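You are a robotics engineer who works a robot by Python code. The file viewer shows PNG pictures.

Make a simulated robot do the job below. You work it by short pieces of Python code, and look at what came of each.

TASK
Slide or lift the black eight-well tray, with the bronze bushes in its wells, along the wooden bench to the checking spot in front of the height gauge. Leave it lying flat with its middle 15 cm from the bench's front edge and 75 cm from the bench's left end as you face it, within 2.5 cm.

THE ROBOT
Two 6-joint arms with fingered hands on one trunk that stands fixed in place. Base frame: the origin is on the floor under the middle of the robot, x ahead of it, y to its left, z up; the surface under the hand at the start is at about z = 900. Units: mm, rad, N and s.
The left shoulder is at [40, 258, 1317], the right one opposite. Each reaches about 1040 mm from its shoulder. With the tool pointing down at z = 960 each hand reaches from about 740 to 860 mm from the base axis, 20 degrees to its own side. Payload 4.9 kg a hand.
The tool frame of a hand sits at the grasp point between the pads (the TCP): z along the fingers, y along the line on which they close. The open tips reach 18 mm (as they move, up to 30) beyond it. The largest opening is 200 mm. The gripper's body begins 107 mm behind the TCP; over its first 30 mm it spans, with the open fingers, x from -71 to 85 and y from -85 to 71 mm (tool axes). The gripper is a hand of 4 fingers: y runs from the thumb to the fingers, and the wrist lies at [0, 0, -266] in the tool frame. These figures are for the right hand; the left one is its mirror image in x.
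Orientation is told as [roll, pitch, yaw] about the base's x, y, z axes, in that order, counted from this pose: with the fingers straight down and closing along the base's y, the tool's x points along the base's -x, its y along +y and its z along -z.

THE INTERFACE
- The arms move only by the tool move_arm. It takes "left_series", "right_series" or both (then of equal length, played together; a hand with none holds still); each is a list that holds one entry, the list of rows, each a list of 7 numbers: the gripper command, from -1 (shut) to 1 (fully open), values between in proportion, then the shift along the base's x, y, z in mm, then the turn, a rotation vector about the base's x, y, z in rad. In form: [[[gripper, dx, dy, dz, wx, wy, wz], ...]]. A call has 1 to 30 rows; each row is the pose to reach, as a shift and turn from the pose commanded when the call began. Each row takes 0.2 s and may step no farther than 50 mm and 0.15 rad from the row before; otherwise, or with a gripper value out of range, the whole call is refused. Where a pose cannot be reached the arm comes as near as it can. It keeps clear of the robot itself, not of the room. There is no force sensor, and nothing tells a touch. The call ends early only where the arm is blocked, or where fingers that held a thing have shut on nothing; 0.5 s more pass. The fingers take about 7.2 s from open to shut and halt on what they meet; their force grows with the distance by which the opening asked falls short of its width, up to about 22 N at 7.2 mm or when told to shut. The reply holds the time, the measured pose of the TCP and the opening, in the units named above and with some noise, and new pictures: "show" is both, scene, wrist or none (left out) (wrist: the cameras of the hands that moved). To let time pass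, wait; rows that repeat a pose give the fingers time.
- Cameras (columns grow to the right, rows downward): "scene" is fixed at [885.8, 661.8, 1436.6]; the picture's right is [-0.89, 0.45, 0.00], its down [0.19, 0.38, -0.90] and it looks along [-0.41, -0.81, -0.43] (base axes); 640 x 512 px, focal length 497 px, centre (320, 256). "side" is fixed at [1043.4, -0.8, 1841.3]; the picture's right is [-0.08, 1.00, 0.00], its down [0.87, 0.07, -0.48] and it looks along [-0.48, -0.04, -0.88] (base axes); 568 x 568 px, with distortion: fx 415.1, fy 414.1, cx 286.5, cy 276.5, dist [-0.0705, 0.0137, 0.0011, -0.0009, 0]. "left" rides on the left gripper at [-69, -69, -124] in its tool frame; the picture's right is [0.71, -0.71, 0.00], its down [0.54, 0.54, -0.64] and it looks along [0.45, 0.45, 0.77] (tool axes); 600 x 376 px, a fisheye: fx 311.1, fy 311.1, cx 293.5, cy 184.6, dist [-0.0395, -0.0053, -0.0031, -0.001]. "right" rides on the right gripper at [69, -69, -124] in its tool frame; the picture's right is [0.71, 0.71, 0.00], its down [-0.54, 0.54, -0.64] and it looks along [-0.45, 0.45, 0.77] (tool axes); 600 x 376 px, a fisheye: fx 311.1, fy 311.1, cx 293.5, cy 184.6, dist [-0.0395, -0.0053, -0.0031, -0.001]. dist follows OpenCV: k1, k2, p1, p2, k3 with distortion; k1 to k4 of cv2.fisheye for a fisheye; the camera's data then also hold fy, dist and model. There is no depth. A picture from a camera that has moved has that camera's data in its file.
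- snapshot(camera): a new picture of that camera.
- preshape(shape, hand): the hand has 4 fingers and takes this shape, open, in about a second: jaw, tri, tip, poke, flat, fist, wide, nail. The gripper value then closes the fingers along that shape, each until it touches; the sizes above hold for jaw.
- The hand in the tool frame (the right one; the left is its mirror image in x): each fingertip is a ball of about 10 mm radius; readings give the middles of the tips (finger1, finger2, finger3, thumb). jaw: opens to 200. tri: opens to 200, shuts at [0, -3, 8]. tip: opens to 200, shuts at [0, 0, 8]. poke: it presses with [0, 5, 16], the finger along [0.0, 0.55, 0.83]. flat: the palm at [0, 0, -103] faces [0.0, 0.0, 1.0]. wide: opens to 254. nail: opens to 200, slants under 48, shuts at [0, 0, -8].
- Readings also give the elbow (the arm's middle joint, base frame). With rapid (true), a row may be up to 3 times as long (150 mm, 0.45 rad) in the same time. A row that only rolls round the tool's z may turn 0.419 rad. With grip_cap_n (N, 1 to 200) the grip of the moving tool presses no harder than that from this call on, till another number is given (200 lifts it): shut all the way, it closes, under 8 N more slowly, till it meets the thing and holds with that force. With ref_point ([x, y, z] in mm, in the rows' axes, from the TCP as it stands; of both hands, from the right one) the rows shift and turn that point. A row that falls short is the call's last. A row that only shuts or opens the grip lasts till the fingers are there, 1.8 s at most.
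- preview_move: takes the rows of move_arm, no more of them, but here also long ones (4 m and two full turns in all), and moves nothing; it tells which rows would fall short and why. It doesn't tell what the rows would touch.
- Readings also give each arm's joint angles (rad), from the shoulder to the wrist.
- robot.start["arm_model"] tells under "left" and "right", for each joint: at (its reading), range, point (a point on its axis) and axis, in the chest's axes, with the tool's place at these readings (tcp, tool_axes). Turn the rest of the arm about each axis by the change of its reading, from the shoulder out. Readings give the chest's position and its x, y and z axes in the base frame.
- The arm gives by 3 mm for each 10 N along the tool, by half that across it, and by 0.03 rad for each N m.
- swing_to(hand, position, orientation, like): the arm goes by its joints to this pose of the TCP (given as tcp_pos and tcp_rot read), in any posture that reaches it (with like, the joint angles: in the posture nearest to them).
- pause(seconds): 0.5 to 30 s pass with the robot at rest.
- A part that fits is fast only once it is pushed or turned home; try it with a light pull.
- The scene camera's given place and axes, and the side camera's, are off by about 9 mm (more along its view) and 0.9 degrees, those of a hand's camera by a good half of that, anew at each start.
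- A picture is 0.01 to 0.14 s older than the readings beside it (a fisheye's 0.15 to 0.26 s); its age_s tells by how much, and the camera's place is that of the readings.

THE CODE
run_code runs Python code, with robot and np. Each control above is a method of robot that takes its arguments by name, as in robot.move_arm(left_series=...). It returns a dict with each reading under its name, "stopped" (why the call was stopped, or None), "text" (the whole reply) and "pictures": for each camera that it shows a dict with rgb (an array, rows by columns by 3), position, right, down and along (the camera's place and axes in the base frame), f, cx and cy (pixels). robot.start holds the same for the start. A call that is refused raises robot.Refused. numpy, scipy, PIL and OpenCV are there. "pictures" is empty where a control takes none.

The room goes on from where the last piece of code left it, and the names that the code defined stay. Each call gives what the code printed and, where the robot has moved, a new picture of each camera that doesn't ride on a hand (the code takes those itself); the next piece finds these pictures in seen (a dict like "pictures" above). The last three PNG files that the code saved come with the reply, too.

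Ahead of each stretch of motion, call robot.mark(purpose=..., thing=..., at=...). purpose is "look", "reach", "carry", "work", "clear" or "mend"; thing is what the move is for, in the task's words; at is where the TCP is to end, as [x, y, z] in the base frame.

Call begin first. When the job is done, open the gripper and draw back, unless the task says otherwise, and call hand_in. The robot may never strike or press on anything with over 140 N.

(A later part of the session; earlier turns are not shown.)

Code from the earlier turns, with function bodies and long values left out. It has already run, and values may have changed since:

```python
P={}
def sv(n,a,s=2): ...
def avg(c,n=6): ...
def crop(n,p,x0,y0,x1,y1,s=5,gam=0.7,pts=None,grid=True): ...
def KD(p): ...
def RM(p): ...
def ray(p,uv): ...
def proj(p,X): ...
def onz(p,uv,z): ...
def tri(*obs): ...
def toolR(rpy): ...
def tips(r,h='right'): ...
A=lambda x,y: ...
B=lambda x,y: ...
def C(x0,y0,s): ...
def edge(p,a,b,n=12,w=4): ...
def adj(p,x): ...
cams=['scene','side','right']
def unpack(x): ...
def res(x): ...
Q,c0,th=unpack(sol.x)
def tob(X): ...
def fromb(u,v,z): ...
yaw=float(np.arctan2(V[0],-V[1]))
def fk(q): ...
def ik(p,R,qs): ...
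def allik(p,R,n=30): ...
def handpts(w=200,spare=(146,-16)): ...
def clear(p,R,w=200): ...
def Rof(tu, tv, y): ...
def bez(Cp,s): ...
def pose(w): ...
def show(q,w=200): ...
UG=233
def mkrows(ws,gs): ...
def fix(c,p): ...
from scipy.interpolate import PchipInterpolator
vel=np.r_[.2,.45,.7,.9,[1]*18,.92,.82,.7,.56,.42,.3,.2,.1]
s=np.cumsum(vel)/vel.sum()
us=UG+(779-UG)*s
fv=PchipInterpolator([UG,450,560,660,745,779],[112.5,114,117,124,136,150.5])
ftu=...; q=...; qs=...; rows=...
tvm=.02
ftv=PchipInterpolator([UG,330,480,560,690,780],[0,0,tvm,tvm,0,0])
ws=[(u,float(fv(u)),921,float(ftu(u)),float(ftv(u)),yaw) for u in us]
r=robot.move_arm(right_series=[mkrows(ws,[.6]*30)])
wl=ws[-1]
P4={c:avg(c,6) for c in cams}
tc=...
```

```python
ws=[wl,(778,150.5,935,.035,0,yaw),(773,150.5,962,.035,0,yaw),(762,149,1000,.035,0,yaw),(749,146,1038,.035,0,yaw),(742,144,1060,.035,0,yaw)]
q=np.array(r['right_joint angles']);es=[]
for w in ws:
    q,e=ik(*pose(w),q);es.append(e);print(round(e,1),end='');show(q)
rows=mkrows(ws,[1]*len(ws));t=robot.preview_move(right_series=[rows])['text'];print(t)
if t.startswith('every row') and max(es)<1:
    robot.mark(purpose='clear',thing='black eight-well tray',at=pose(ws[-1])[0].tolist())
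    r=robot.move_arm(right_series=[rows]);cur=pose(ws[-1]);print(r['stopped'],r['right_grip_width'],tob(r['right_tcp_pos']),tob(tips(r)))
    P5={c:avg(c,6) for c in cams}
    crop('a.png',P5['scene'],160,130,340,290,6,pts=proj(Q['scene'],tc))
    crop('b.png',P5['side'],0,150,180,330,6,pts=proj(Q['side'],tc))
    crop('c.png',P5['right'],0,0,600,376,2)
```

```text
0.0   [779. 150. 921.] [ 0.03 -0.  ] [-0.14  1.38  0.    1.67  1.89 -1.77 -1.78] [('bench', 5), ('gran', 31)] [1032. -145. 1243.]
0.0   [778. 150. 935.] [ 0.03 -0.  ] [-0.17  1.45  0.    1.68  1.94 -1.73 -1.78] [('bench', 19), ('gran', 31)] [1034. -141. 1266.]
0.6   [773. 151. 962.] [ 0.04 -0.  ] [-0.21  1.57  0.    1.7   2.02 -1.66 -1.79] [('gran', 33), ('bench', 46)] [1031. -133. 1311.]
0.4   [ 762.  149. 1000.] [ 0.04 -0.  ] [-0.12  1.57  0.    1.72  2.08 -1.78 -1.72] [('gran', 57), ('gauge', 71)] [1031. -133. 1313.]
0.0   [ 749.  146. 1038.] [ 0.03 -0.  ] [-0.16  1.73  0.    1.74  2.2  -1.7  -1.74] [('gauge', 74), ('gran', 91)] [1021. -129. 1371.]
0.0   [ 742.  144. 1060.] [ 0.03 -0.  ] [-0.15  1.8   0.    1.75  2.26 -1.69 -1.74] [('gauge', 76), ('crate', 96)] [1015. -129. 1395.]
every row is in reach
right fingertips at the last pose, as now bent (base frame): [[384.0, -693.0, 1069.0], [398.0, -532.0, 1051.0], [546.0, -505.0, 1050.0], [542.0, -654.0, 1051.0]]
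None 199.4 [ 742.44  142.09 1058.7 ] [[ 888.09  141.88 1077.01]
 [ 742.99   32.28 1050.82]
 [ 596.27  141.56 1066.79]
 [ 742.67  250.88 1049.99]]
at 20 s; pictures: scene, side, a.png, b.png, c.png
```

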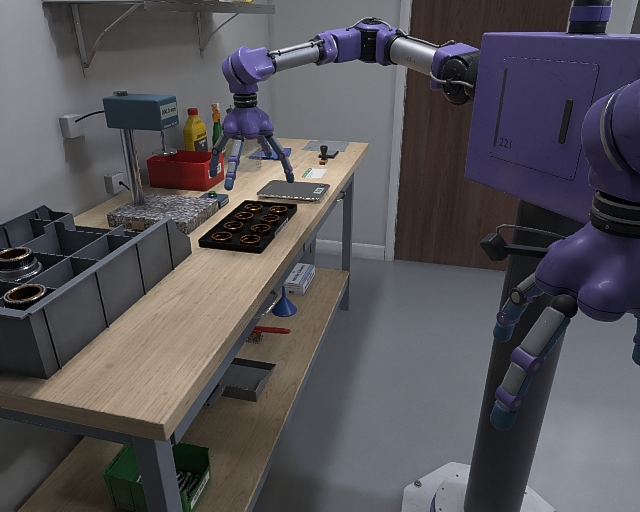

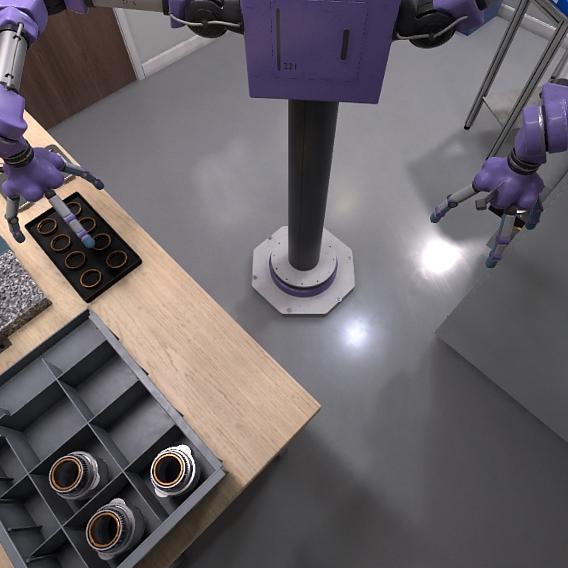

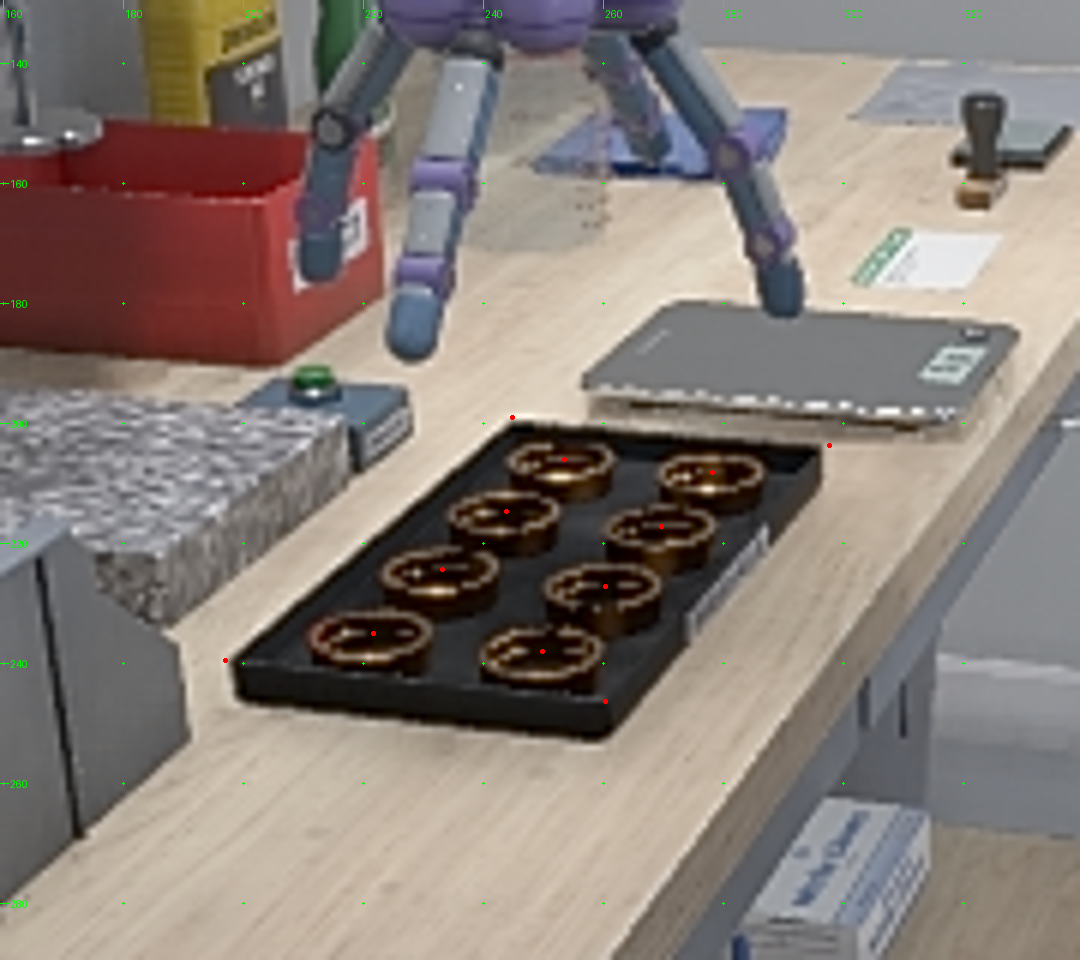

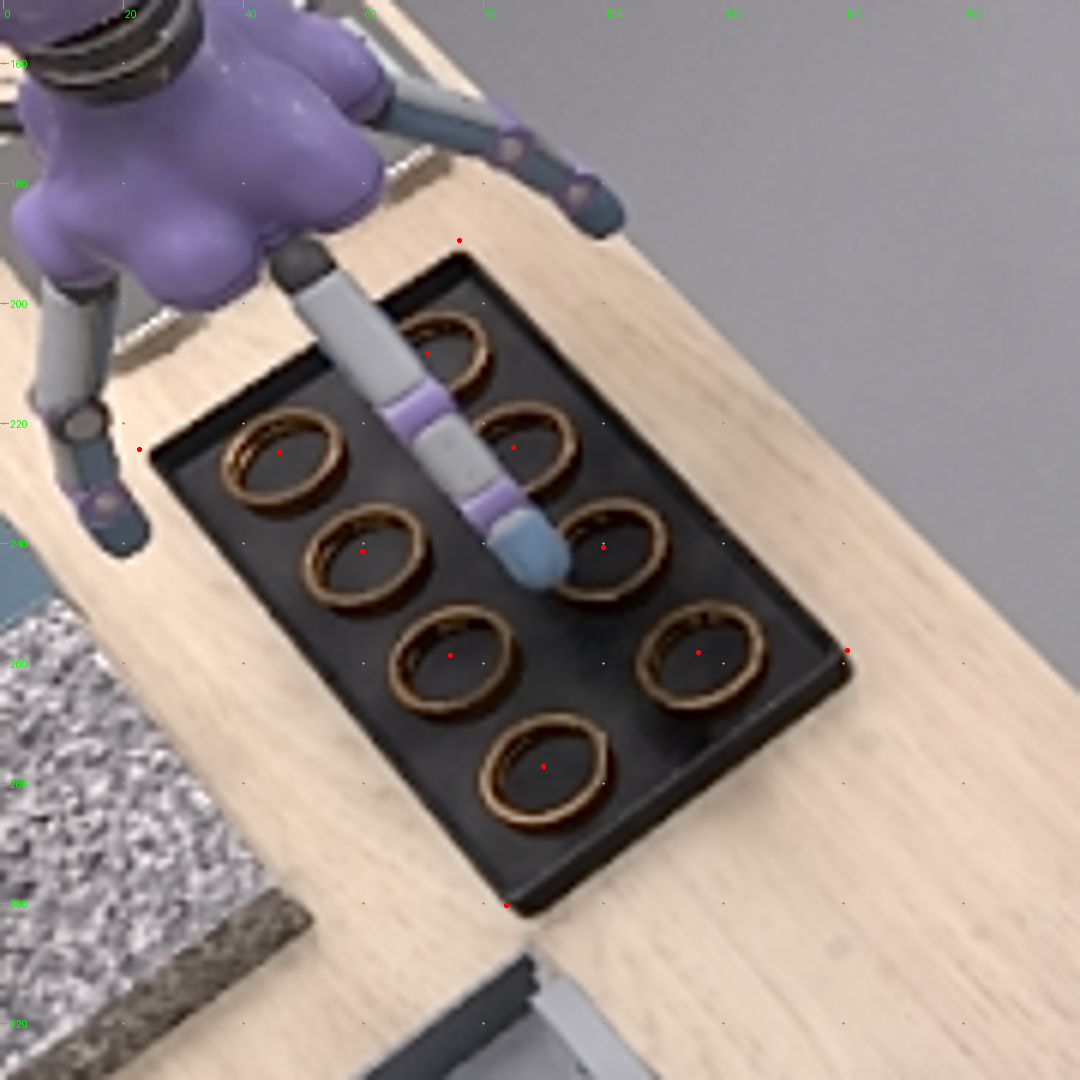

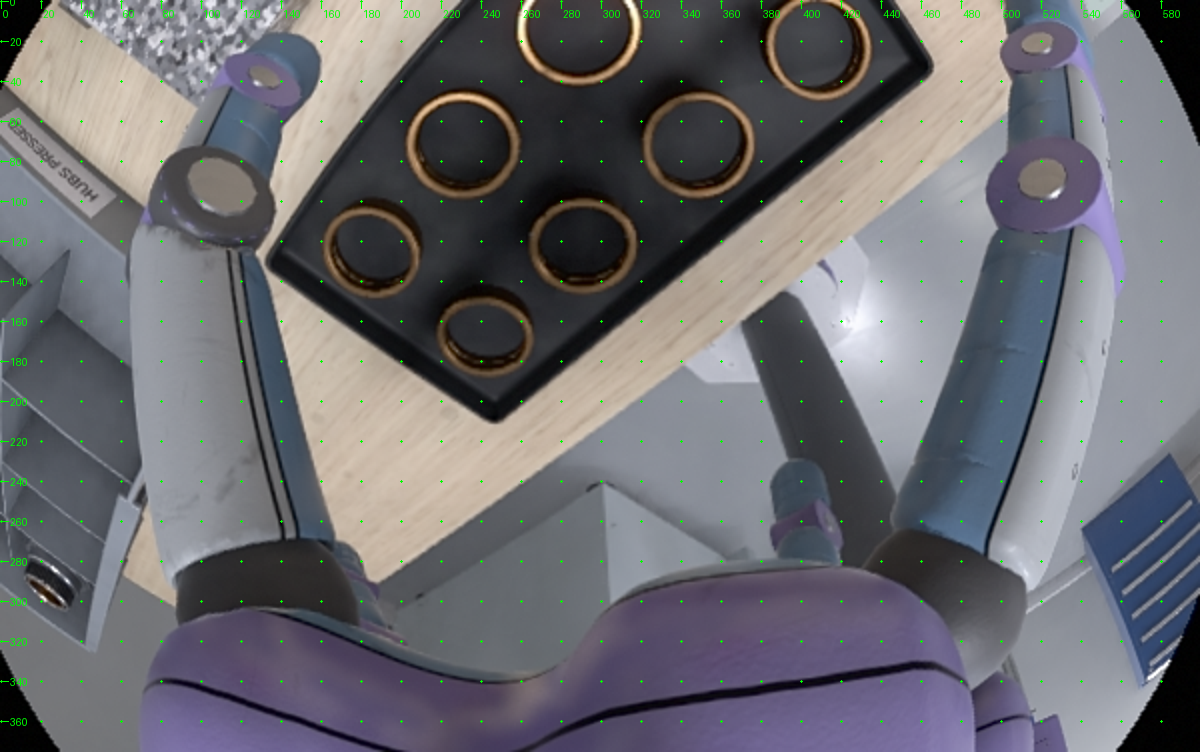

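```python
Fa=C(160,130,6);Fb=C(0,150,6)
X=[tob(tri((Q['scene'],Fa(*a)),(Q['side'],Fb(*b)))[0]) for a,b in [((541,653),(702,657)),((561,462),(283,458))]]
print(X,np.mean(X,0))
sv('d.png',np.clip(np.abs(P5['scene']['rgb']-P['scene']['rgb'])*3,0,255),1.5)
```

```text
[array([629.91, 109.96, 918.01]), array([863.37, 190.39, 917.18])] [746.64 150.18 917.6 ]
at 20 s; pictures: d.png
```

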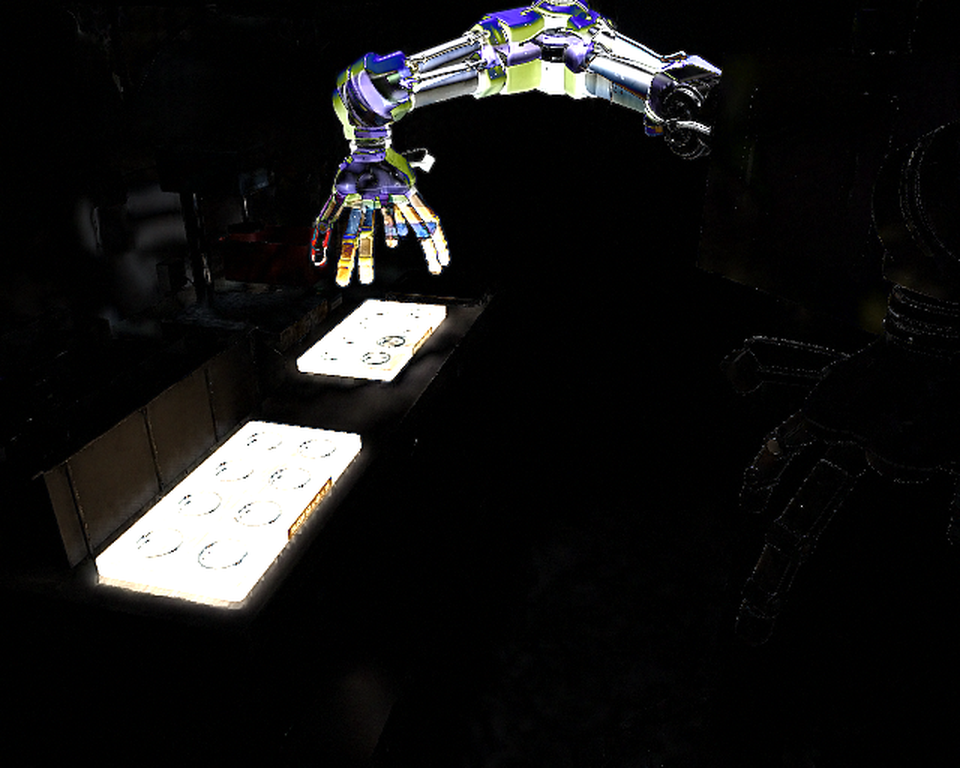

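Request:
hand_in()

```text
Handed in.
```

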